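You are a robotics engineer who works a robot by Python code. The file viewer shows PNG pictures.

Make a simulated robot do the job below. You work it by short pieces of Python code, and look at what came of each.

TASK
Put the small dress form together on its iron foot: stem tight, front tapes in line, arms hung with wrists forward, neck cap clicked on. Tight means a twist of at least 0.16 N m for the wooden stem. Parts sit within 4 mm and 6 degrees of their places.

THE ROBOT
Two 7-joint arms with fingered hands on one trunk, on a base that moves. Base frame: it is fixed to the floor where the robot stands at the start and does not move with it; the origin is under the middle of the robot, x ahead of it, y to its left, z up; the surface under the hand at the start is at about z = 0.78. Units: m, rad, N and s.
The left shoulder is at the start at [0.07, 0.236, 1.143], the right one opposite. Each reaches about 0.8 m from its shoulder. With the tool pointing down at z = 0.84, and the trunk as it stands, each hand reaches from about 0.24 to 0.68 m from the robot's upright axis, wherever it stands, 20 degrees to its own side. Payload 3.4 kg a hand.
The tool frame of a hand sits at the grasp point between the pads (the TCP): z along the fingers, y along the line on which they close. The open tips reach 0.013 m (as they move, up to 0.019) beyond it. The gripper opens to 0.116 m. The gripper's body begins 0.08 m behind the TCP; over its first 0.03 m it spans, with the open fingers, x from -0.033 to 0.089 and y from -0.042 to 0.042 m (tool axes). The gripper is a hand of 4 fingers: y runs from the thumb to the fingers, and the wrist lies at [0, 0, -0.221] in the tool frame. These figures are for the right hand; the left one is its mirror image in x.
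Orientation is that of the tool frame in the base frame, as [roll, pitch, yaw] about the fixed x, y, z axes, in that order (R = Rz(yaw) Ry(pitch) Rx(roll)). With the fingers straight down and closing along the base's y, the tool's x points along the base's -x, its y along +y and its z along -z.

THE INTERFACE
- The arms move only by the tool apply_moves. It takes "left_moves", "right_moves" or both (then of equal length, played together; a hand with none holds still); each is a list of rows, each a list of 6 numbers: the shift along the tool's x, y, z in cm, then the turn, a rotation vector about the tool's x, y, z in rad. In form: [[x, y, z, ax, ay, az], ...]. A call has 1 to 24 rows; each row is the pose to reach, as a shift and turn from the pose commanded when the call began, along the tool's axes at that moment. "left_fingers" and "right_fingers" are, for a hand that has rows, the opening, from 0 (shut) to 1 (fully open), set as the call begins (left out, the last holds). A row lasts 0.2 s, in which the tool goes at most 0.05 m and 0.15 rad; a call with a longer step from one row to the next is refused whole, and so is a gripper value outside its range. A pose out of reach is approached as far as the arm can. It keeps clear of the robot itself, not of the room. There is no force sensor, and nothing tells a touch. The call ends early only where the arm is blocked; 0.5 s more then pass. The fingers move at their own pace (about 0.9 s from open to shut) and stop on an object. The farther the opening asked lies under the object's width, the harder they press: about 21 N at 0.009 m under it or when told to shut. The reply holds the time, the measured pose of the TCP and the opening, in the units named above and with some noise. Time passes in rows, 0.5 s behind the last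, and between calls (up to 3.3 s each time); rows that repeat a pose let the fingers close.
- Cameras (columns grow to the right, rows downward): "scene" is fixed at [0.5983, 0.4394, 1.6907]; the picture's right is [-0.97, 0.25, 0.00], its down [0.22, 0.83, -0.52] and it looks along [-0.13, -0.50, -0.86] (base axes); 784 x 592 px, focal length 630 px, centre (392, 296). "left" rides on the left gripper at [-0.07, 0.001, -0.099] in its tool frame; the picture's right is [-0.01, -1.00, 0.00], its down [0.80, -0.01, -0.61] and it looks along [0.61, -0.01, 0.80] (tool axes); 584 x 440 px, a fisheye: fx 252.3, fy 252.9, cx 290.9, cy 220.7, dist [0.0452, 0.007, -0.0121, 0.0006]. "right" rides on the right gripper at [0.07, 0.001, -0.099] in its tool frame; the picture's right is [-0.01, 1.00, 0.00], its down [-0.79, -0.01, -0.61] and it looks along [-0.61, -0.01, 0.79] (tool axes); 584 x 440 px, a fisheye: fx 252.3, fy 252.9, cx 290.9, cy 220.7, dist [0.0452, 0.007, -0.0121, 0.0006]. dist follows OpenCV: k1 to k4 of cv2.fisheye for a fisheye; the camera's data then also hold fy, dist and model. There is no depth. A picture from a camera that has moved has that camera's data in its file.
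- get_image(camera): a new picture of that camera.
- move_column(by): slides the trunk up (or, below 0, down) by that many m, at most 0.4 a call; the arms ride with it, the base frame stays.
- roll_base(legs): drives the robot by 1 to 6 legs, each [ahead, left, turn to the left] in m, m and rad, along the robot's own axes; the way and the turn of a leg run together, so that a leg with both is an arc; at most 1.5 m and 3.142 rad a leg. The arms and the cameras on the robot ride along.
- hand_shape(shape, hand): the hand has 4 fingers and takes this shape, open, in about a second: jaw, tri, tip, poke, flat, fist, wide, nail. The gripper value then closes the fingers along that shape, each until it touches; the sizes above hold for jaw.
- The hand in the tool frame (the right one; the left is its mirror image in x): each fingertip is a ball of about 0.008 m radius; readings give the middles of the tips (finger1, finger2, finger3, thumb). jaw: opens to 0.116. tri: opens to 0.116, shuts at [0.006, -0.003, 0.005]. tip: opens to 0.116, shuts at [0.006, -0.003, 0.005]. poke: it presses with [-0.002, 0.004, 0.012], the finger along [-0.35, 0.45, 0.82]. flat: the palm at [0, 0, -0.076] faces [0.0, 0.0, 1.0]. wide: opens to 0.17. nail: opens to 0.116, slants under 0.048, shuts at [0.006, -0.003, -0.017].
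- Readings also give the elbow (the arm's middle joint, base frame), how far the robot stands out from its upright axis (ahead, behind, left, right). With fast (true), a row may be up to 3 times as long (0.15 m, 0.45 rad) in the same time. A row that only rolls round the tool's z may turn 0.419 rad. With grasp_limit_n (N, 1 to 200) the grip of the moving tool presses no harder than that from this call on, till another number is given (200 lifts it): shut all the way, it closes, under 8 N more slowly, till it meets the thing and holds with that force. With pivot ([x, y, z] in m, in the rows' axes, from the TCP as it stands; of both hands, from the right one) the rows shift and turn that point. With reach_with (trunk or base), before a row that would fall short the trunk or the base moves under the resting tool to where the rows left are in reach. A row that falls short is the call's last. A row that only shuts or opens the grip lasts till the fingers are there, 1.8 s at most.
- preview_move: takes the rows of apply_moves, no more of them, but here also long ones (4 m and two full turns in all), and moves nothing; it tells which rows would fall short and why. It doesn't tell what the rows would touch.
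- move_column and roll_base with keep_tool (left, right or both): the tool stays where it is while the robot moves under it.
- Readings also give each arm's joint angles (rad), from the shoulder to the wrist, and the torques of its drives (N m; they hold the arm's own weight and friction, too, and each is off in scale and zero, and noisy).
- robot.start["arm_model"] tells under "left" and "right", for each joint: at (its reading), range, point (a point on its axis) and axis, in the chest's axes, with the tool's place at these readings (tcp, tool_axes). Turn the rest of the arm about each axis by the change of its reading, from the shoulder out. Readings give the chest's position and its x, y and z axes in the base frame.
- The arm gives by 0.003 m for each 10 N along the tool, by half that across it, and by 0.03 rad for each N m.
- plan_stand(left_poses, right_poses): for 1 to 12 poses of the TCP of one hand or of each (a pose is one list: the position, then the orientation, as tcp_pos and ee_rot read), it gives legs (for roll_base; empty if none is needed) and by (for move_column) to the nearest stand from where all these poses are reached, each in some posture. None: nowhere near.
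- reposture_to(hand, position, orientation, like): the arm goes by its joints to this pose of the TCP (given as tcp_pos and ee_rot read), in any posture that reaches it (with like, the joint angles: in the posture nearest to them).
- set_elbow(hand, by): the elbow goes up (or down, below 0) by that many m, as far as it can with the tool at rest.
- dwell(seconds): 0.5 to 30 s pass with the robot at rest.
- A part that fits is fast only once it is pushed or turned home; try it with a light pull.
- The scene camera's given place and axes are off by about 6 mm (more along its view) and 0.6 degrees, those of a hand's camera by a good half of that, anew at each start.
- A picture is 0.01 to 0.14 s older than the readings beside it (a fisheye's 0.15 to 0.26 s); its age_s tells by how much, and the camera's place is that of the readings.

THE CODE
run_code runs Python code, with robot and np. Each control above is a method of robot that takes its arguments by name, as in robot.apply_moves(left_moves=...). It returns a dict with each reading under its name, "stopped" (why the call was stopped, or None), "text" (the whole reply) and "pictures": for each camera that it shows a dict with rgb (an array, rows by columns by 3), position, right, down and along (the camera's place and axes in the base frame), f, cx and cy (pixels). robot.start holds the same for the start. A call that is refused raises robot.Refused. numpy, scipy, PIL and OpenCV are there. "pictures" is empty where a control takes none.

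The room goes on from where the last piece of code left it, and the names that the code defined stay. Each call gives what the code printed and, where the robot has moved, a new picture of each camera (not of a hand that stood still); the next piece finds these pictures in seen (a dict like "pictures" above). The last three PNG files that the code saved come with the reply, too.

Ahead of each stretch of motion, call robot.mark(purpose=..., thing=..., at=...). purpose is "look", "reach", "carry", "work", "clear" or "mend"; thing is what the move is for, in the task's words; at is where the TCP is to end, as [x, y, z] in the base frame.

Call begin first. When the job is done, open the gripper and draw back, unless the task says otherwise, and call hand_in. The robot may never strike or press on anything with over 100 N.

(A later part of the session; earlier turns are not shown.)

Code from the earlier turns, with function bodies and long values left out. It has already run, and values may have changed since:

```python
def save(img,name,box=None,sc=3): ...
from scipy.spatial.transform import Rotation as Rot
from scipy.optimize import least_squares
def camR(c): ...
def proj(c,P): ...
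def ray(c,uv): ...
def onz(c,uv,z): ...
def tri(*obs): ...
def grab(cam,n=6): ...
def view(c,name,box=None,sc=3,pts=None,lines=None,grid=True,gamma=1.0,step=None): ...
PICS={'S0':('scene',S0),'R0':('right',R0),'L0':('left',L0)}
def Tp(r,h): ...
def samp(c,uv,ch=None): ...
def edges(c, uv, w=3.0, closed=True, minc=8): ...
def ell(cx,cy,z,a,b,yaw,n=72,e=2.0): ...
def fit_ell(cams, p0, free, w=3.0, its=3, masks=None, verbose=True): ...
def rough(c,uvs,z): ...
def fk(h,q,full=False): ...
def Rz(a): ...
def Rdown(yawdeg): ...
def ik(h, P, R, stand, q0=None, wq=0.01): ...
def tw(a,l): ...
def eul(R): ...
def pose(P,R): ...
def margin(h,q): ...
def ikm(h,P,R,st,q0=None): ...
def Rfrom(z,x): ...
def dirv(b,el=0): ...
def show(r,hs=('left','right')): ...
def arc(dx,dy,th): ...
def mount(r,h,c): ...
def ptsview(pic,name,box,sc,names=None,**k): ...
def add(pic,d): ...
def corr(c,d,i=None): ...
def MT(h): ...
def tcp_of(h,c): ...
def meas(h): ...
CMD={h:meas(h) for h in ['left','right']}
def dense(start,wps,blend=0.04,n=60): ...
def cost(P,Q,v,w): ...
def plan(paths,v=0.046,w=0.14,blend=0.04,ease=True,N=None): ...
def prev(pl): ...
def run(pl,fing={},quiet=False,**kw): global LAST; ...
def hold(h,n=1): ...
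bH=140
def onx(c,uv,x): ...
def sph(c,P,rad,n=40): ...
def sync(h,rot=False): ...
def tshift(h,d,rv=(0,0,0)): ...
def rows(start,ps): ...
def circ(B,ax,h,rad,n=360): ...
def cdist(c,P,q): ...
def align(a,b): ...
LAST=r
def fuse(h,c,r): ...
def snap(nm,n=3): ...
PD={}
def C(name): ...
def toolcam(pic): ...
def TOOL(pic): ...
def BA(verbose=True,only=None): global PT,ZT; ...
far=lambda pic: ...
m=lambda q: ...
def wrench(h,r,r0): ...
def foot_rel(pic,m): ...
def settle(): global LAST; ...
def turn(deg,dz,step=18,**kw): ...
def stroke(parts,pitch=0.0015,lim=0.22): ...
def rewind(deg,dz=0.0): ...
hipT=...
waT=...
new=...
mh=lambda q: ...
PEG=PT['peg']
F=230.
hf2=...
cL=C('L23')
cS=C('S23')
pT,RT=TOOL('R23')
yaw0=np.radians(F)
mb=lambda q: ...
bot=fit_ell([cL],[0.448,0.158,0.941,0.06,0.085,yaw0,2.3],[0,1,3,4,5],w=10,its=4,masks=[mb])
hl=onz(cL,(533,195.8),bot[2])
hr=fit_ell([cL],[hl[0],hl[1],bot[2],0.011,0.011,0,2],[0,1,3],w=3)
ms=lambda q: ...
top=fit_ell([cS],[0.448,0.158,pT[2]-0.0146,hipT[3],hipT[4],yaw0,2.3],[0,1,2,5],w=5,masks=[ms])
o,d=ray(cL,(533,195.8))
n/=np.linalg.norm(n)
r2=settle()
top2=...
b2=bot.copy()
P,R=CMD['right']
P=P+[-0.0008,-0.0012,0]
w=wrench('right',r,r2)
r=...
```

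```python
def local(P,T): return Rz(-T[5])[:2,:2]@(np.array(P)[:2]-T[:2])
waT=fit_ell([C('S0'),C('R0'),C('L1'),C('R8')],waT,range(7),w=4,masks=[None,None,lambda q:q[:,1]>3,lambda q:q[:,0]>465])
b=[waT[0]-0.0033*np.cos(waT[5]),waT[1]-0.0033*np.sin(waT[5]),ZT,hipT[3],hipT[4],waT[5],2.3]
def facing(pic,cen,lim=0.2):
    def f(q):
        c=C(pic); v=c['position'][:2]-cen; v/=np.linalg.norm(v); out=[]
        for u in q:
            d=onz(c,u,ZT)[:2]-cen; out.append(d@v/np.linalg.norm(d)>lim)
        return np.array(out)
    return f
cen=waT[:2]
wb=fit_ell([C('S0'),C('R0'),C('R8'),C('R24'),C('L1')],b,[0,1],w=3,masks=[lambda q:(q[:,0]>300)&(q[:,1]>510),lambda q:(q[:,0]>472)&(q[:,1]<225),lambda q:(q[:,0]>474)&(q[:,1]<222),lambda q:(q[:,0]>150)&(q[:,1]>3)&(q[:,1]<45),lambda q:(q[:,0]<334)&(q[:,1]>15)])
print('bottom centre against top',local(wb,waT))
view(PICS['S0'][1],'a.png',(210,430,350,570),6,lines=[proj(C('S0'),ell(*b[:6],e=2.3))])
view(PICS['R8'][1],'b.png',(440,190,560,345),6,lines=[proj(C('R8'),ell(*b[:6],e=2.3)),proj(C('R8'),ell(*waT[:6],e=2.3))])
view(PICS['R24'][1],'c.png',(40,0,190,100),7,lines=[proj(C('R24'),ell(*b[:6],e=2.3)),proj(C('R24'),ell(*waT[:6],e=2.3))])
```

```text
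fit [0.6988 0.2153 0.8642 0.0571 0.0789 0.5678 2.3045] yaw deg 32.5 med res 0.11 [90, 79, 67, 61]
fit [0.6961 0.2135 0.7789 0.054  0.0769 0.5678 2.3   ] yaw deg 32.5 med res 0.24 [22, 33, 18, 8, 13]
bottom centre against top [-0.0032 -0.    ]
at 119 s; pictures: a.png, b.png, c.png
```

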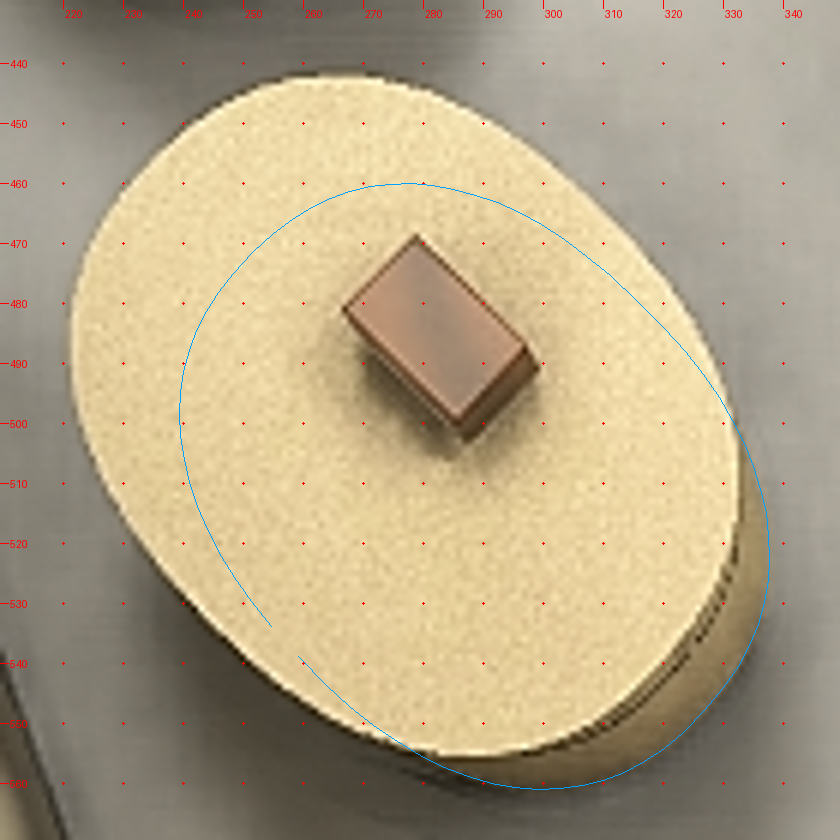

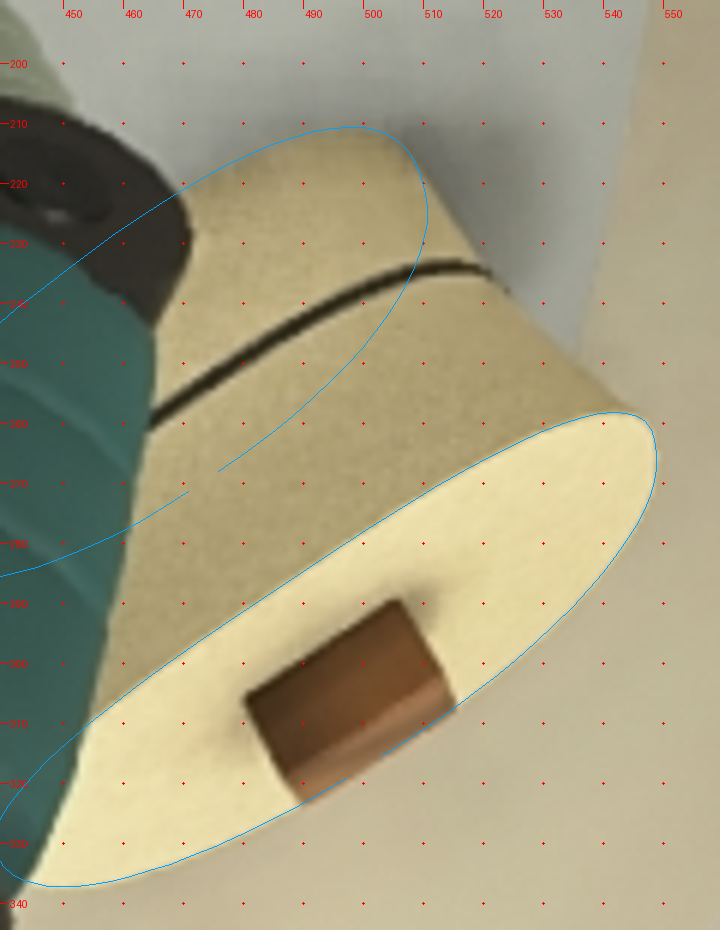

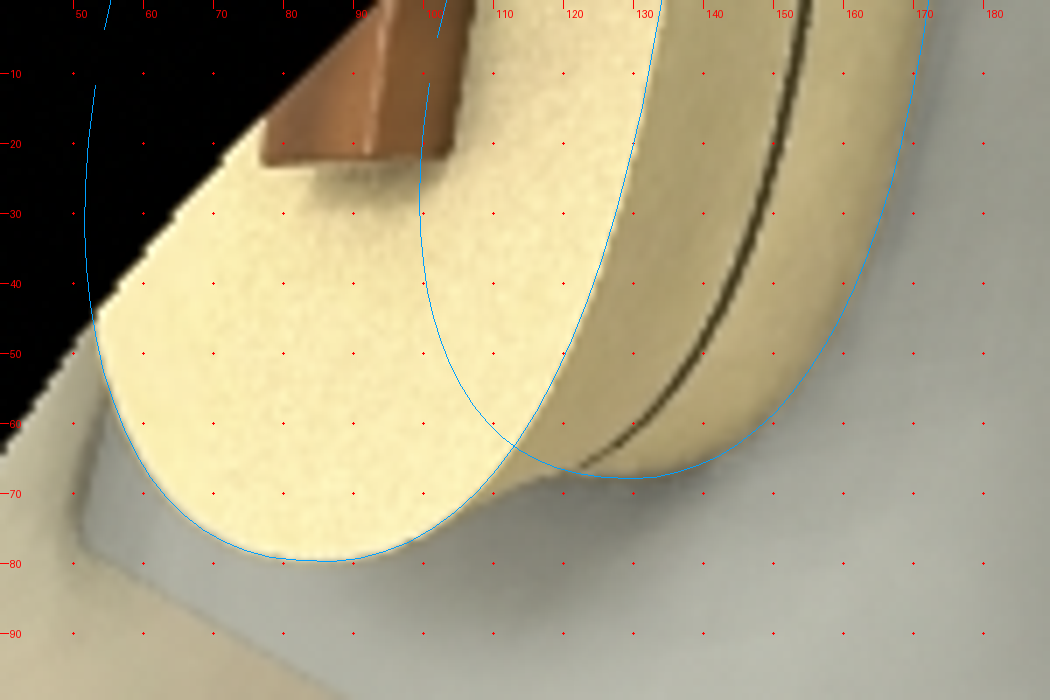

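```python
wt=np.array([PT[k] for k in ['wA','wB','wC','wD']]); WT=wt.mean(0); yawW=np.degrees(waT[5])+90
NECK=new['pin'].copy()
robot.mark(purpose='clear',thing='hip piece',at=[0.454,0.166,1.04])
P,R=CMD['right']
r=run({'right':[(P+[0,0,0.002],R),(P+[0,0,0.003],R),(P+[0,0,0.012],R)]},{'right':0.75},quiet=True); print(r['right_width'])
Pl,Rl=CMD['left']
pl=plan({'right':[(P+[0,0,0.085],R),(np.array([0.62,0.03,1.08]),Rdown(122)),(np.r_[NECK[:2],1.065],Rdown(106)),(np.r_[NECK[:2],1.015],Rdown(105))],
         'left':[(Pl+[-0.005,0.06,0.1],Rfrom(-dirv(bH,58),dirv(bH+100))),(np.array([0.54,0.34,1.0]),Rdown(100)),(np.r_[WT[:2]+[-0.01,0.01],0.975],Rdown(yawW)),(np.r_[WT[:2],0.925],Rdown(yawW))]},blend=0.04)
rp=prev(pl)
if 'every row is in reach' in rp['text']:
    robot.mark(purpose='reach',thing='waist piece',at=[float(WT[0]),float(WT[1]),0.879])
    r=run(pl,{'left':0.45}); settle(); snap('R26');snap('L26');snap('S26',5)
    ptsview('L26','a.png',(180,20,420,280),4,names=['wA','wB','wC','wD'])
    view(PICS['R26'][1],'b.png',(130,0,584,360),3)
    view(PICS['S26'][1],'c.png',(375,325,530,470),7)
```

```text
0.0853
16 rows; every row is in reach
left fingertips at the last pose, as now bent (base frame): [[0.672, 0.22, 0.922], [0.693, 0.188, 0.922], [0.701, 0.193, 0.922], [0.68, 0.224, 0.922]]
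right fingertips at the last pose, as now bent (base frame): [[0.756, -0.049, 1.011], [0.746, -0.013, 1.011], [0.843, 0.013, 1.011], [0.853, -0.023, 1.012]]
t 125.2 stopped None base [0.1972, -0.1493, 0.519] chest [0.2023, -0.1501, 1.2247]
right p [ 0.7991 -0.0176  1.0154] rot [ 3.141  0.    -1.307] w 0.0865 
   q [ 1.532  0.501 -1.454  1.15  -1.642  1.644  0.902] 
   tau [14.27 -0.44  5.47  0.51  0.07 -0.17 -0.01] elbow [0.6479, -0.2855, 1.2181]
left p [0.6877 0.2055 0.9262] rot [-3.14  -0.002 -1.006] w 0.0514 
   q [ 1.293  0.059 -1.232  0.744 -1.995  1.571  0.679] 
   tau [14.32  0.6   2.74  1.53 -0.02  0.09 -0.05] elbow [0.3775, 0.2123, 1.1599]
    right meas [ 0.7994 -0.0179  1.0146] err mm [ 1.43 -1.78 -0.41] rot err [ 0.0015 -0.0002  0.002 ]
    left meas [0.6868 0.2079 0.9245] err mm [-0.15  0.5  -0.54] rot err [ 0.0016 -0.002  -0.0037]
L26 wA [277.5 193.8]
L26 wB [309.1 194.3]
L26 wC [311.1 144.1]
L26 wD [276.7 144.1]
at 126 s; pictures: scene, right, left, a.png, b.png, c.png
```

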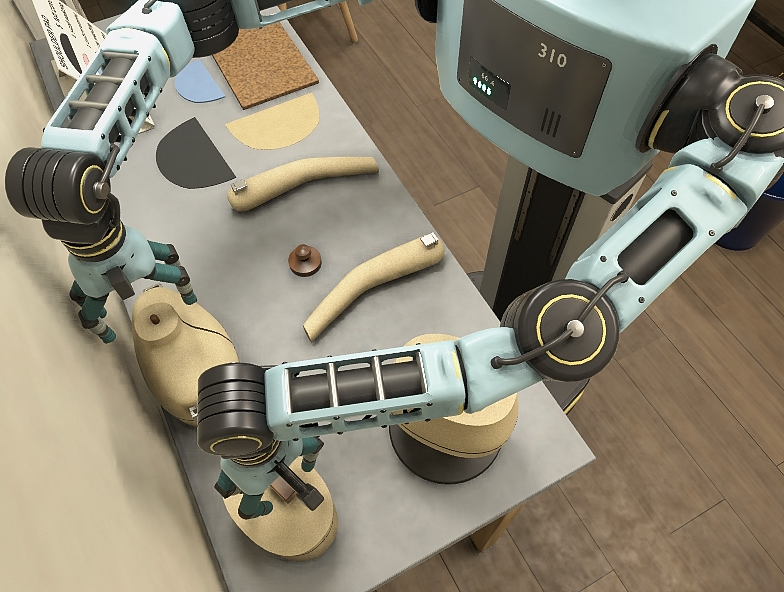

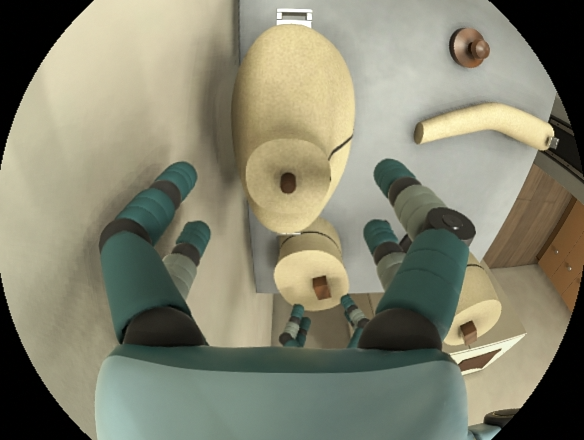

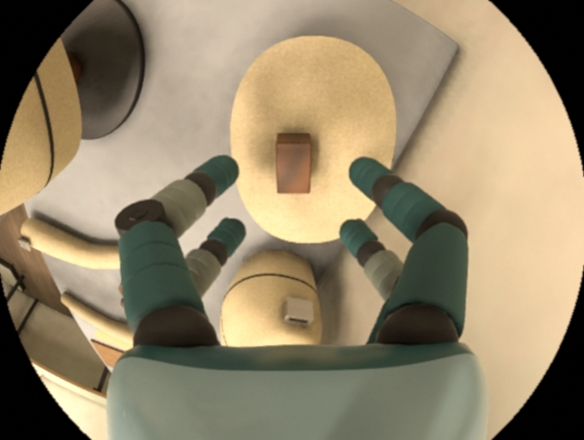

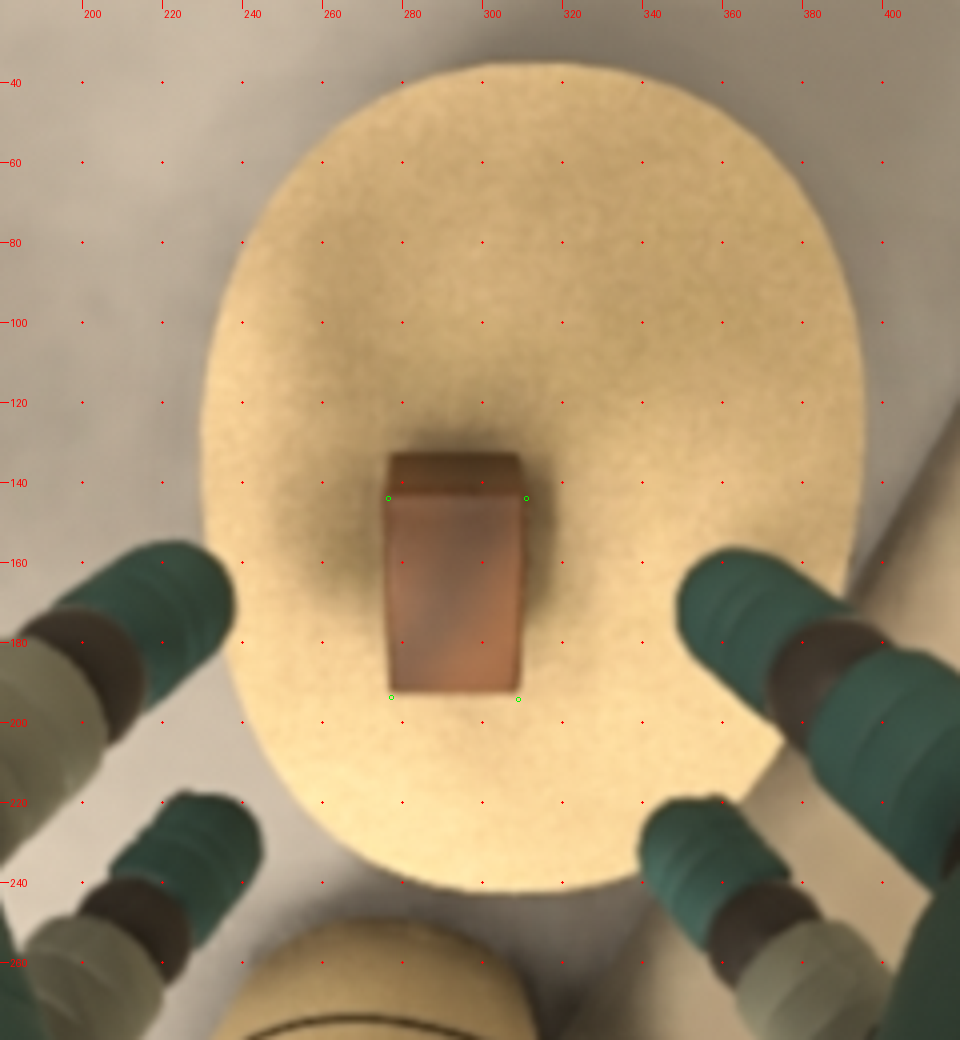

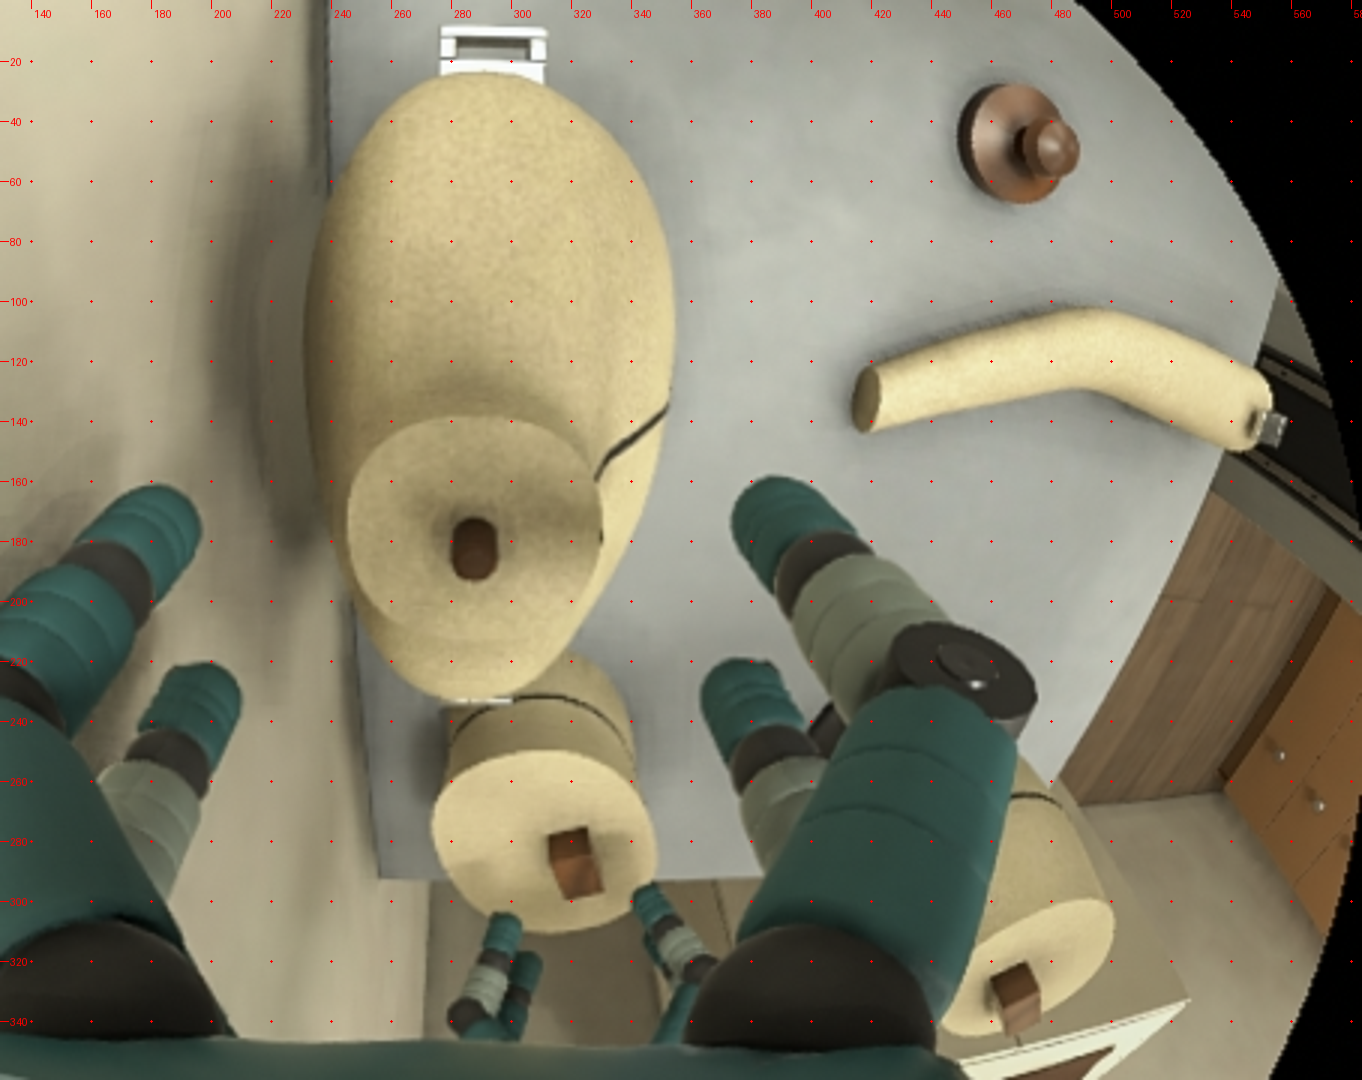

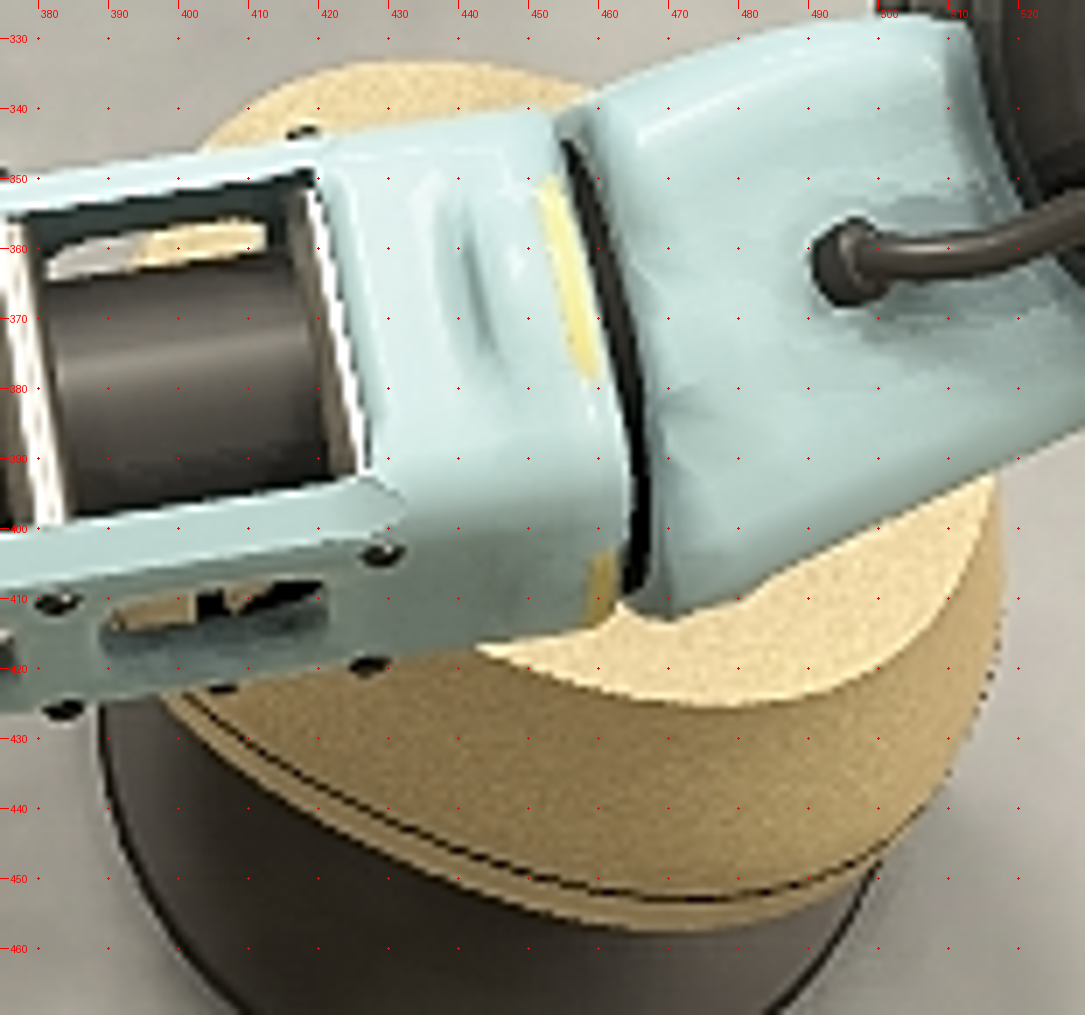

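```python
add('L26',{'wA':(277,192.5),'wB':(309.3,192.3),'wC':(311.3,142.8),'wD':(275.8,143)})
add('R26',{'capknob':(481.3,49),'hookA':(554.5,142.5),'pin2':(288,186.5)}); add('S21',{'pin2':(152.8,316.3)}); add('L21',{'pin2':(544,90.7)})
BA(only=['peg','pin2','wA'])
mS=lambda q:((q[:,1]<343)&(q[:,0]>404)&(q[:,0]<455))|((q[:,1]>394)&(q[:,0]>447))
hipP=fit_ell([C('S26'),C('R26')],[0.4485,0.159,0.964,hipT[3],hipT[4],np.radians(229),2.3],[0,1,2,5],w=4,masks=[mS,lambda q:(q[:,0]>468)&((q[:,1]<335)|(q[:,0]>478))])
hipP2=fit_ell([C('S26')],hipP,[0,1,2,5],w=3,masks=[mS])
tc=toolcam('L26'); mw=lambda q:(q[:,1]<150)|(q[:,1]>225)&(q[:,0]<335)
wf=fit_ell([tc],[0,-0.014,0.061,waT[3],waT[4],-np.pi/2,2.3],[0,1,2,5],w=6,masks=[mw])
ten=wf[:2]-0.0142*np.array([np.cos(wf[5]),np.sin(wf[5])]); pT,RT=TOOL('L26'); print('tenon in tool',ten,RT.T@(np.mean([PT[k] for k in ['wA','wB','wC','wD']],0)-pT))
dyaw=wf[5]+np.pi/2
r=run(plan({'left':[tshift('left',[ten[0],ten[1],0.02],(0,0,dyaw)),tshift('left',[ten[0],ten[1],wf[2]-0.0145],(0,0,dyaw))]},v=0.016,blend=0.005),{'left':0.3},quiet=True)
settle(); snap('L27'); tc=toolcam('L27')
mw2=lambda q:(q[:,1]<145)|((q[:,1]>268)&(q[:,0]>225)&(q[:,0]<350))
wf=fit_ell([tc],[0,-0.0142,0.0145,waT[3],waT[4],-np.pi/2,2.3],[0,1,2,5],w=7,masks=[mw2])
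view(PICS['L27'][1],'a.png',(170,15,440,300),4,lines=[proj(tc,ell(*wf[:6],e=2.3))]+[sph(tc,np.array(t),0.008) for t in LAST['left_fingertips']])
```

```text
scene [-0.0017  0.0004  0.0025 -0.0081 -0.0002  0.0128] [-0.0001 -0.001  -0.0841 -0.    ]
left [-0.001   0.0006 -0.0016 -0.0016  0.001  -0.0007] [ 0.0002  0.0508 -0.1805  0.0008]
right [ 0.0032 -0.0003 -0.0029 -0.0025  0.0025  0.0024] [-0.      0.0565 -0.1084  0.0001]
ZT 0.7789420353060473 0.0013737023228893187 sd right [0.0006 0.0007 0.0011 0.0019 0.0018 0.0013] sd left [0.0007 0.0008 0.0012 0.002  0.002  0.0016]
wA [0.6871 0.187  0.8826] [0.0005 0.0005 0.0012]
peg [0.4478 0.158  0.8832] [0.0006 0.0007 0.0012]
pin2 [ 0.7975 -0.0156  0.985 ] [0.0006 0.0006 0.0012]
PD {'R0': [0.0, 0.4, -0.6], 'L0': [0.7, -0.5, -0.1], 'R1': [1.3, -0.5, -0.4], 'L1': [-0.4, -0.0, -1.2], 'L2': [-0.3, -0.1, 0.2], 'R5': [0.7, 0.2, 0.1], 'L5': [0.2, 0.1, 0.2], 'R8': [-0.8, -0.1, 0.1], 'R2': [-0.2, -0.6, 0.4], 'R21': [0.4, -0.4, -0.2], 'L21': [-0.3, 0.4, 0.5], 'L26': [-0.0, 0.1, 0.0], 'R3': [-0.4, 1.5, -0.1], 'R26': [-0.4, -0.2, 0.5]}
big res []
fit [0.448  0.1578 0.962  0.054  0.0769 3.9965 2.3   ] yaw deg 229.0 med res 0.26 [39, 44]
fit [0.4482 0.1586 0.9647 0.054  0.0769 4.001  2.3   ] yaw deg 229.2 med res 0.1 [39]
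fit [-0.0017 -0.0136  0.0607  0.0571  0.0789 -1.5727  2.3   ] yaw deg -90.1 med res 0.16 [59]
tenon in tool [-0.0016  0.0006] [-0.0012  0.0002  0.0425]
fit [ 0.0006 -0.0135  0.0151  0.0571  0.0789 -1.5752  2.3   ] yaw deg -90.3 med res 0.17 [53]
at 127 s; pictures: scene, left, a.png
```

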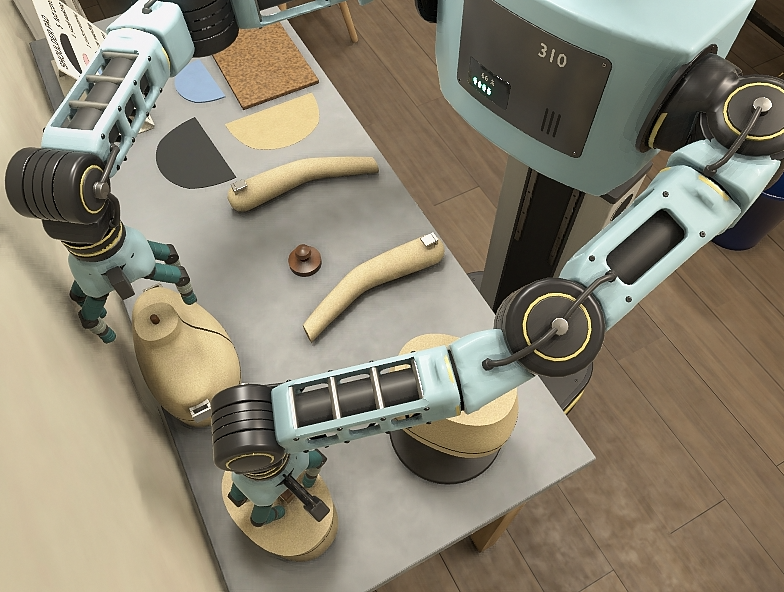

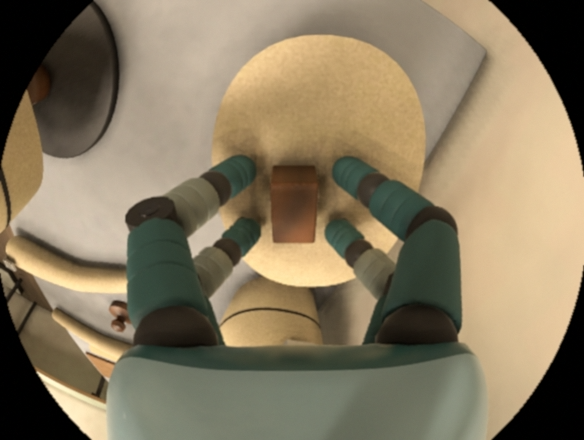

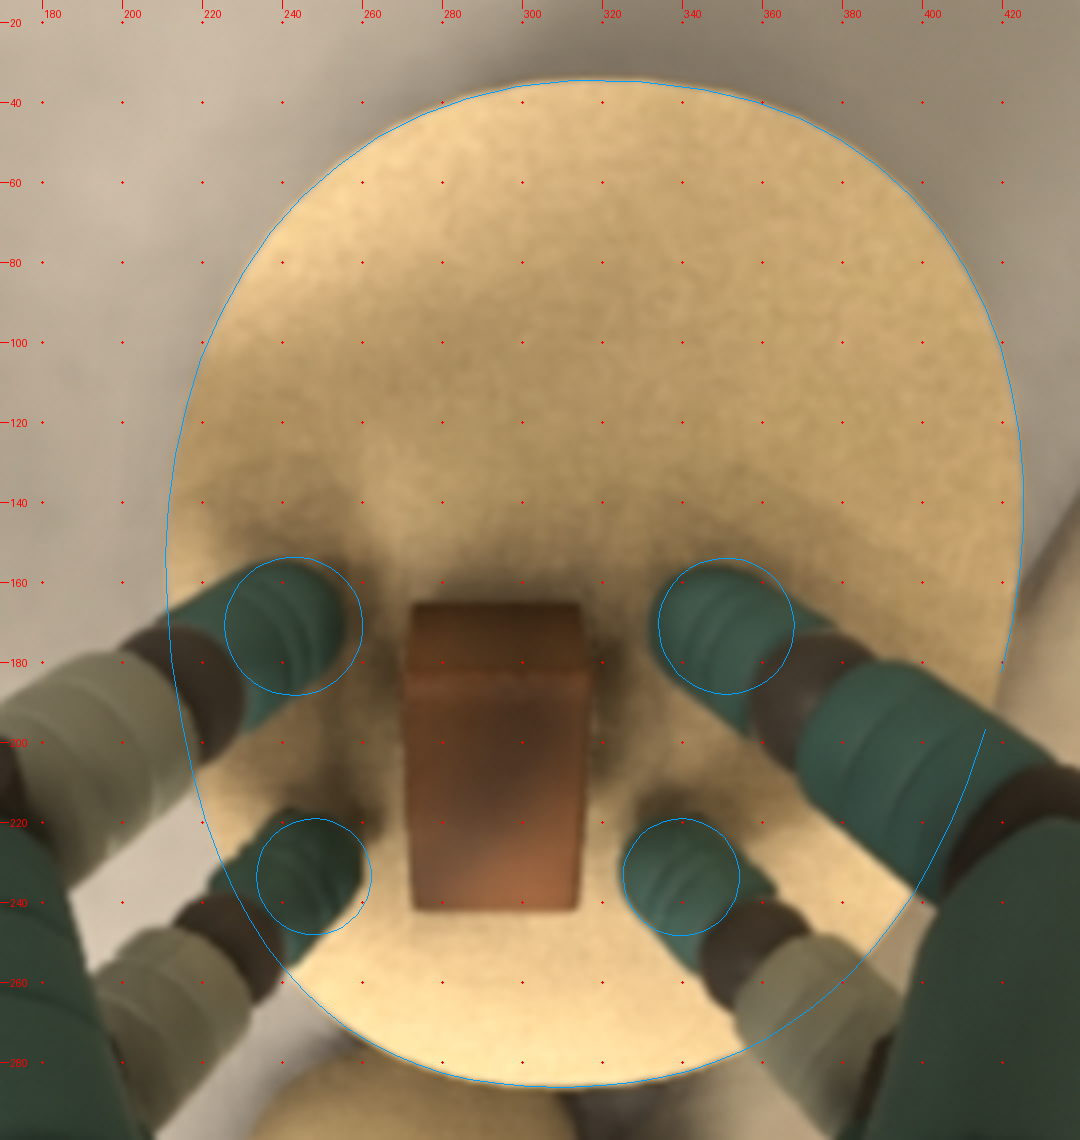

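```python
r=run({'left':[tshift('left',[0.0005,0,0.0005])]*6},{'left':0.0},grasp_limit_n=16); print(r['left_fingertips']); r=settle(); print(r['left_width'],r['left_fingertips'])
snap('L28'); tc=toolcam('L28'); wf=fit_ell([tc],wf,[0,1,2,5],w=5,masks=[mw2])
view(PICS['L28'][1],'a.png',(170,15,440,300),3,lines=[proj(tc,ell(*wf[:6],e=2.3))])
```

```text
t 129.8 stopped None base [0.1972, -0.1493, 0.519] chest [0.2027, -0.1502, 1.2247]
left p [0.6866 0.2063 0.8784] rot [ 3.141  0.    -1.006] w 0.0172 
   q [ 1.239  0.01  -1.26   0.625 -2.011  1.471  0.627] 
   tau [14.39 -0.06  2.2   1.4  -0.09  0.15  0.01] elbow [0.379, 0.1973, 1.1431]
    left meas [0.6869 0.2093 0.8791] err mm [1.04 1.21 0.83] rot err [ 0.0011 -0.0001 -0.0058]
[[-0.0191, 0.0155, 0.0039], [0.019, 0.0126, 0.0035], [0.0192, -0.0123, 0.0035], [-0.0194, -0.0138, 0.0032]]
0.0172 [[-0.0191, 0.0155, 0.0039], [0.019, 0.0126, 0.0035], [0.0192, -0.0123, 0.0035], [-0.0194, -0.0138, 0.0032]]
fit [-0.0013 -0.0111  0.0135  0.0571  0.0789 -1.5757  2.3   ] yaw deg -90.3 med res 0.2 [53]
at 130 s; pictures: scene, left, a.png
```

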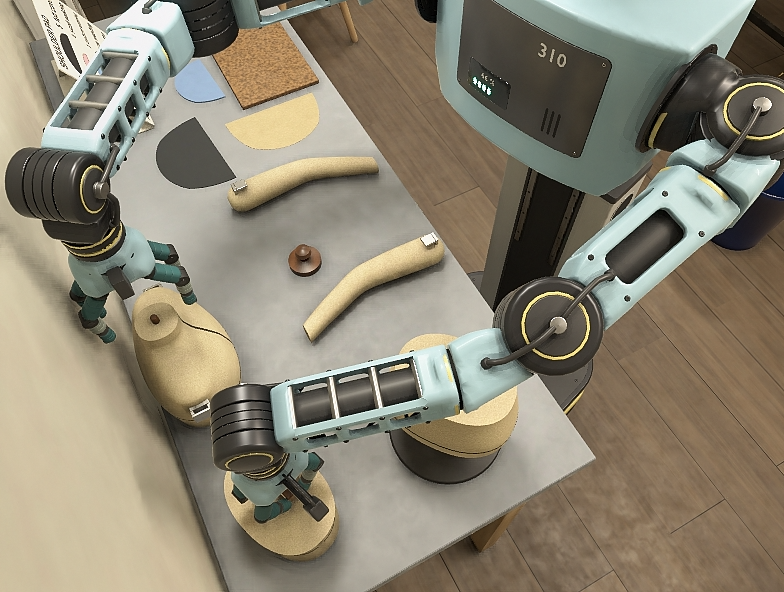

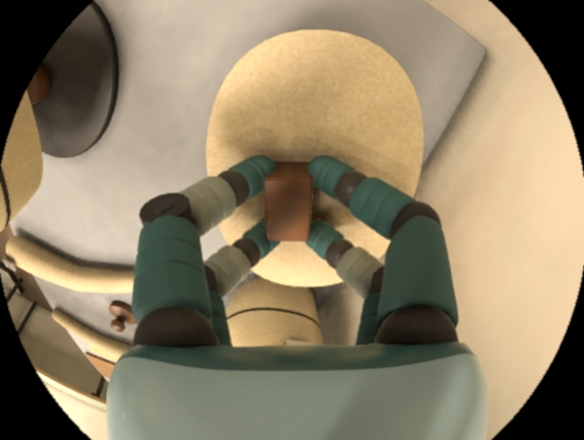

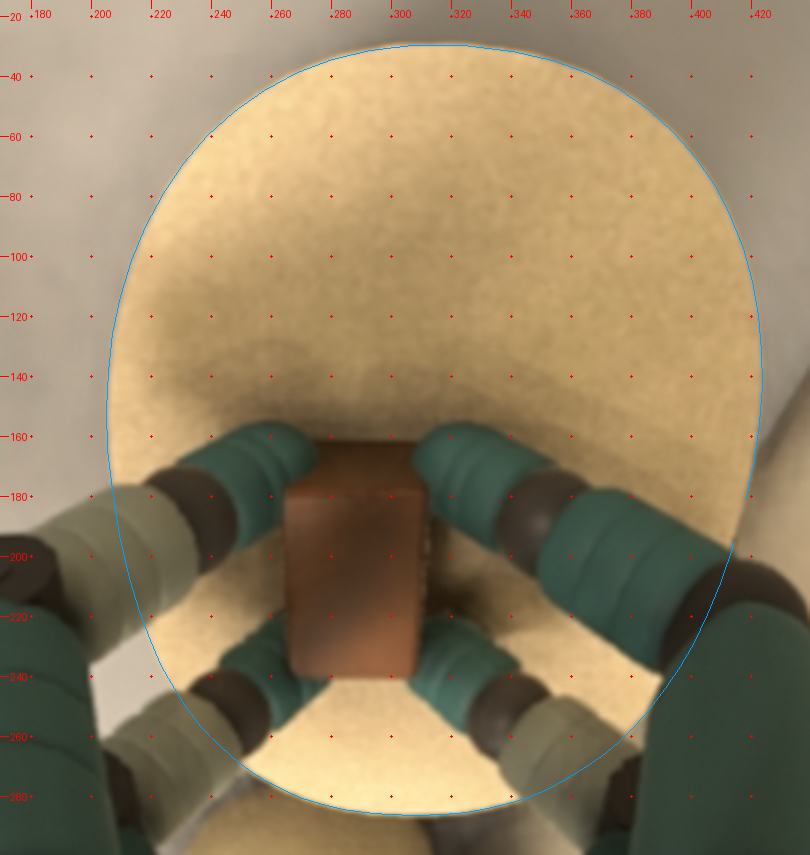

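```python
hipP=hipP2; fr=dirv(np.degrees(hipP[5])); HTP=np.r_[hipP[:2],0]-0.0109*fr; FY=np.degrees(hipP[5])
RW=Rdown(FY-270); ten=np.r_[wf[:2]+[0,0.0142],0]
P,R=CMD['left']; Pt=HTP-RW@ten+[0,0,1.092]
pl=plan({'left':[(P+[-0.003,0,0.06],Rdown(yawW-8)),(np.array([0.65,0.22,1.10]),Rdown(60)),(Pt+[0.01,0.005,0.025],Rdown(FY-270+6)),(Pt,RW)]},v=0.036,w=0.145,blend=0.05)
rp=prev(pl)
if 'every row is in reach' in rp['text']:
    robot.mark(purpose='carry',thing='waist piece',at=[float(Pt[0]),float(Pt[1]),1.064])
    r=run(pl); print(r['left_fingertips']); r3=settle(); snap('L29');snap('R29');snap('S29',5)
    view(PICS['S29'][1],'a.png',(360,270,560,470),5)
    view(PICS['R29'][1],'b.png',(430,220,584,400),6)
```

```text
23 rows; every row is in reach
left fingertips at the last pose, as now bent (base frame): [[0.477, 0.165, 1.088], [0.446, 0.187, 1.088], [0.429, 0.167, 1.089], [0.458, 0.142, 1.089]]
t 136.2 stopped None base [0.1972, -0.1493, 0.519] chest [0.202, -0.1487, 1.224]
left p [0.4517 0.1655 1.0939] rot [3.14  0.006 2.432] w 0.0165 
   q [ 1.653  0.866 -1.344  2.14  -1.372  1.778 -1.504] 
   tau [10.07  0.32  4.85 -1.41 -0.2   0.05 -0.02] elbow [0.2186, 0.3549, 1.2453]
    left meas [0.4512 0.1669 1.0936] err mm [-1.12  1.47  1.65] rot err [-0.0016 -0.0047  0.0001]
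[[-0.0191, 0.0155, 0.0039], [0.018, 0.0122, 0.004], [0.0196, -0.0121, 0.0029], [-0.0185, -0.013, 0.0027]]
at 137 s; pictures: scene, left, a.png, b.png
```

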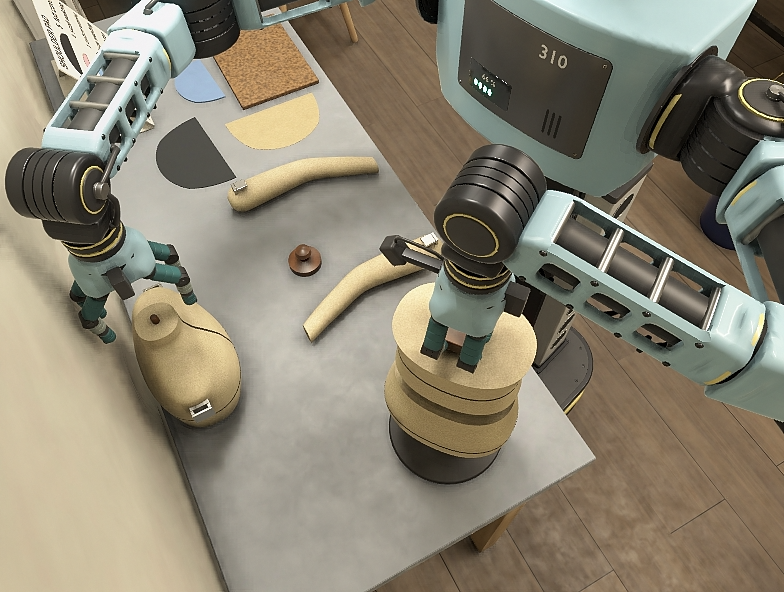

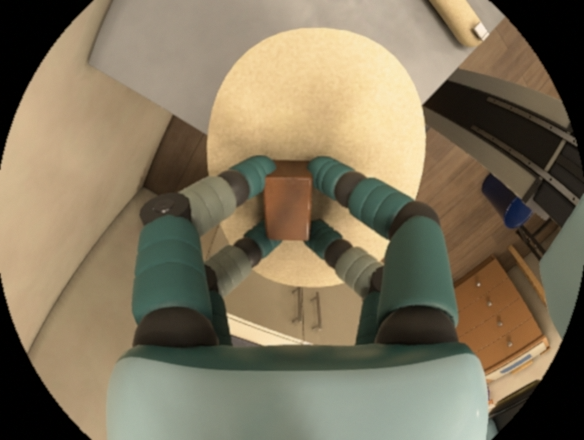

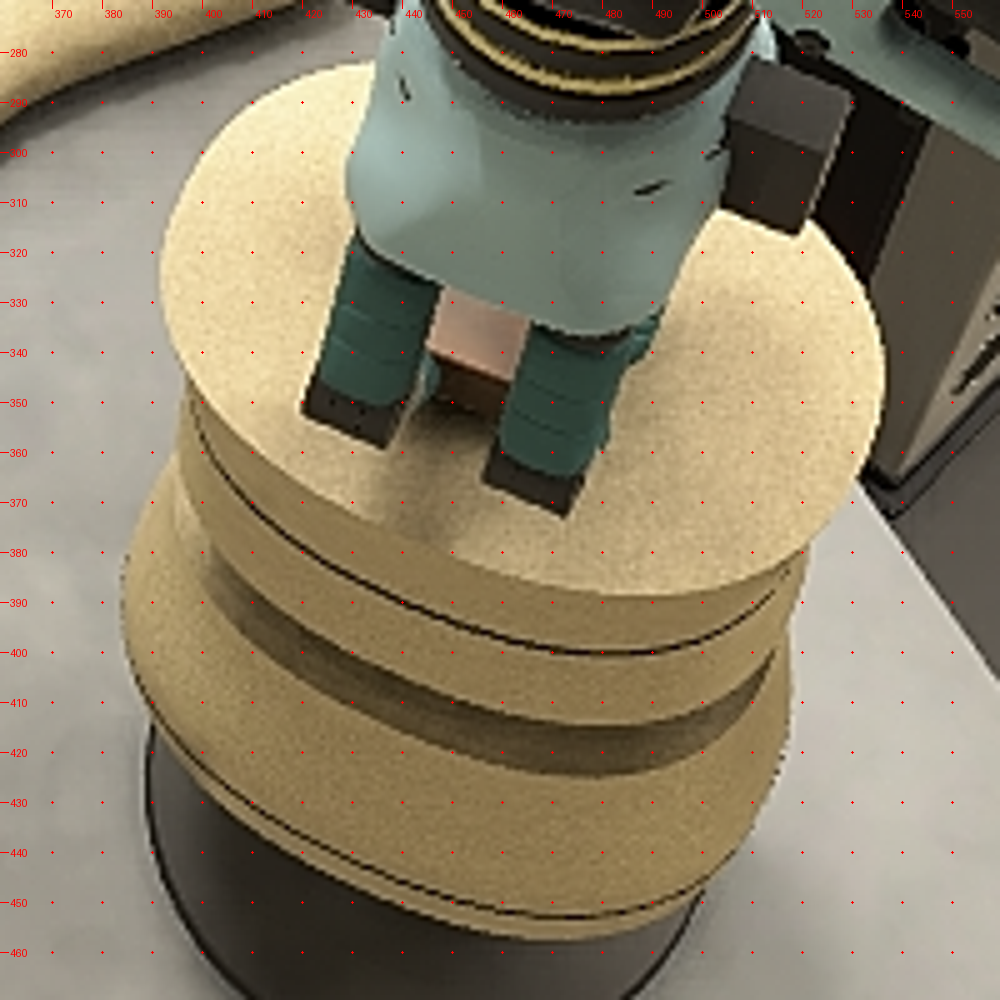

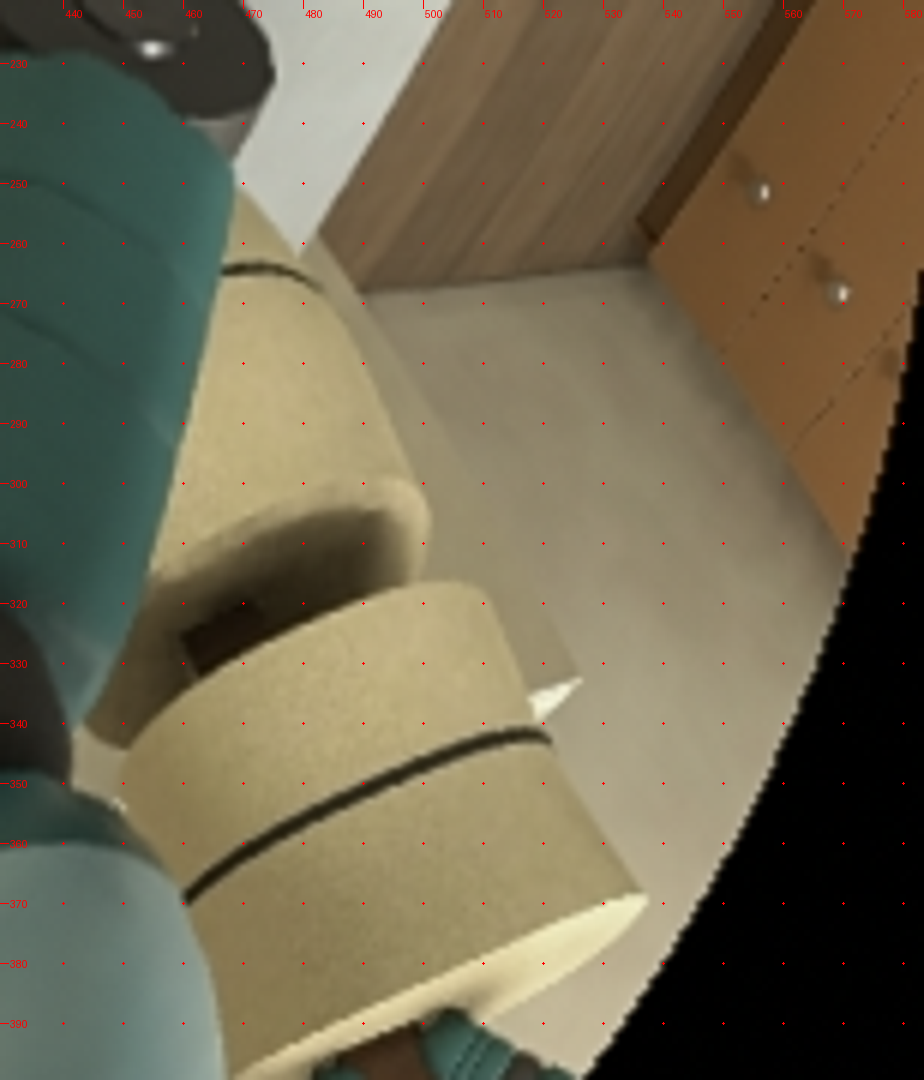

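```python
def sell(cx,z,a,b,n=720): return ell(cx,0,z,a,b,0,n=n,e=2.3)
def fit6(items,p0,R0_,w=3,its=3,free=range(6),prior=None,verbose=True):
    # items: (cam, local closed curve (720 pts), mask, weight)
    x=np.zeros(6); free=list(free); p0=np.array(p0,float)
    Wd=lambda x,L: p0+x[:3]+L@(Rot.from_rotvec(x[3:]).as_matrix()@R0_).T
    for it in range(its):
        E=[]
        for c,L,mk,wt in items:
            q,ok=edges(c,proj(c,Wd(x,L[::6])),w if it==0 else min(w,1.5)); ok&=mk(q); E.append(q[ok])
        def f(y):
            xx=x.copy(); xx[free]=y; r=[wt*cdist(c,Wd(xx,L),q) for (c,L,mk,wt),q in zip(items,E) if len(q)]
            return np.concatenate(r)
        s=least_squares(f,x[free],loss='cauchy',f_scale=0.4,x_scale=np.array([.001]*3+[.01]*3)[free]); x[free]=s.x
    R=Rot.from_rotvec(x[3:]).as_matrix()@R0_
    if verbose: print('fit6 p',p0+x[:3],'up',R[:,2],'yaw',np.degrees(np.arctan2(R[1,0],R[0,0])).round(2),[(len(q),np.median(cdist(c,Wd(x,L),q)).round(2),np.median(np.abs(cdist(c,Wd(x,L),q))).round(2)) for (c,L,mk,wt),q in zip(items,E) if len(q)])
    return p0+x[:3],R
# local frames: origin under the tenon's middle on the top face, x to the front
WTOP=sell(0.0142,0,waT[3],waT[4]); WBOT=sell(0.0109,-0.0853,hipT[3],hipT[4]); HTOP=sell(0.0109,0,hipT[3],hipT[4])
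PD['R29']=PD['R26']; PICS['R29']=('right',{**PICS['R26'][1],'rgb':PICS['R29'][1]['rgb']})
cS,cR,cL=C('S29'),C('R29'),C('L29'); pT,RT=TOOL('L29'); tc=toolcam('L29')
def below(p,q_): return lambda q:((q[:,1]-p[1])*(q_[0]-p[0])-(q[:,0]-p[0])*(q_[1]-p[1]))>0
mSt=lambda q:~((q[:,0]>426)&(q[:,0]<523)&(q[:,1]<325))
mSb=lambda q:below((400,375),(515,395))(q)&(q[:,0]>403)&(q[:,0]<512)
mSh=lambda q:below((400,385),(515,402))(q)&(q[:,0]>405)&(q[:,0]<508)
mRb=lambda q:~below((450,349),(510,320))(q)&(q[:,0]>452)&(q[:,0]<508)
mRt=lambda q:(q[:,0]>472)&~((q[:,1]>385)&(q[:,0]>485)&(q[:,0]<515))
pw,Rw=fit6([(cS,WTOP,mSt,1),(cS,WBOT,mSb,1),(cR,WBOT,mRb,1),(cR,WTOP,mRt,1)],pT+RT@[ten[0],ten[1],0.0135],Rz(np.radians(FY)),w=4)
pwl,Rwl=fit6([(cL,WTOP,mw2,1)],pT+RT@[ten[0],ten[1],0.0135],Rz(np.radians(FY)),w=5)
ph,Rh=fit6([(C('S26'),HTOP,mS,1),(C('R26'),HTOP,lambda q:(q[:,0]>468)&((q[:,1]<335)|(q[:,0]>478)),1)],HTP+[0,0,0.9635],Rz(np.radians(FY)),free=[0,1,2,5])
print('mortise',pw+Rw@[0,0,-0.0853],'by left cam',pwl+Rwl@[0,0,-0.0853],'hip tenon',ph,HTP)
view(PICS['S29'][1],'a.png',(375,270,545,440),6,lines=[proj(cS,pw+L@Rw.T) for L in (WTOP,WBOT)]+[proj(cS,ph+HTOP@Rh.T)],grid=False)
view(PICS['R29'][1],'b.png',(430,280,560,400),8,lines=[proj(cR,pw+L@Rw.T) for L in (WTOP,WBOT)]+[proj(cR,ph+HTOP@Rh.T)],grid=False)
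```

```text
fit6 p [0.4561 0.1662 1.0778] up [0.0319 0.0233 0.9992] yaw -129.98 [(90, np.float64(-0.14), np.float64(0.2)), (38, np.float64(0.05), np.float64(0.14)), (36, np.float64(-0.05), np.float64(0.08)), (67, np.float64(0.09), np.float64(0.1))]
fit6 p [0.4558 0.1668 1.0794] up [0.0363 0.0224 0.9991] yaw -130.46 [(69, np.float64(0.0), np.float64(0.08))]
fit6 p [0.4552 0.1661 0.962 ] up [0. 0. 1.] yaw -130.98 [(51, np.float64(-0.15), np.float64(0.27)), (59, np.float64(0.27), np.float64(0.27))]
mortise [0.4534 0.1642 0.9925] by left cam [0.4527 0.1649 0.9942] hip tenon [0.4552 0.1661 0.962 ] [0.4553 0.1668 0.    ]
at 137 s; pictures: a.png, b.png
```

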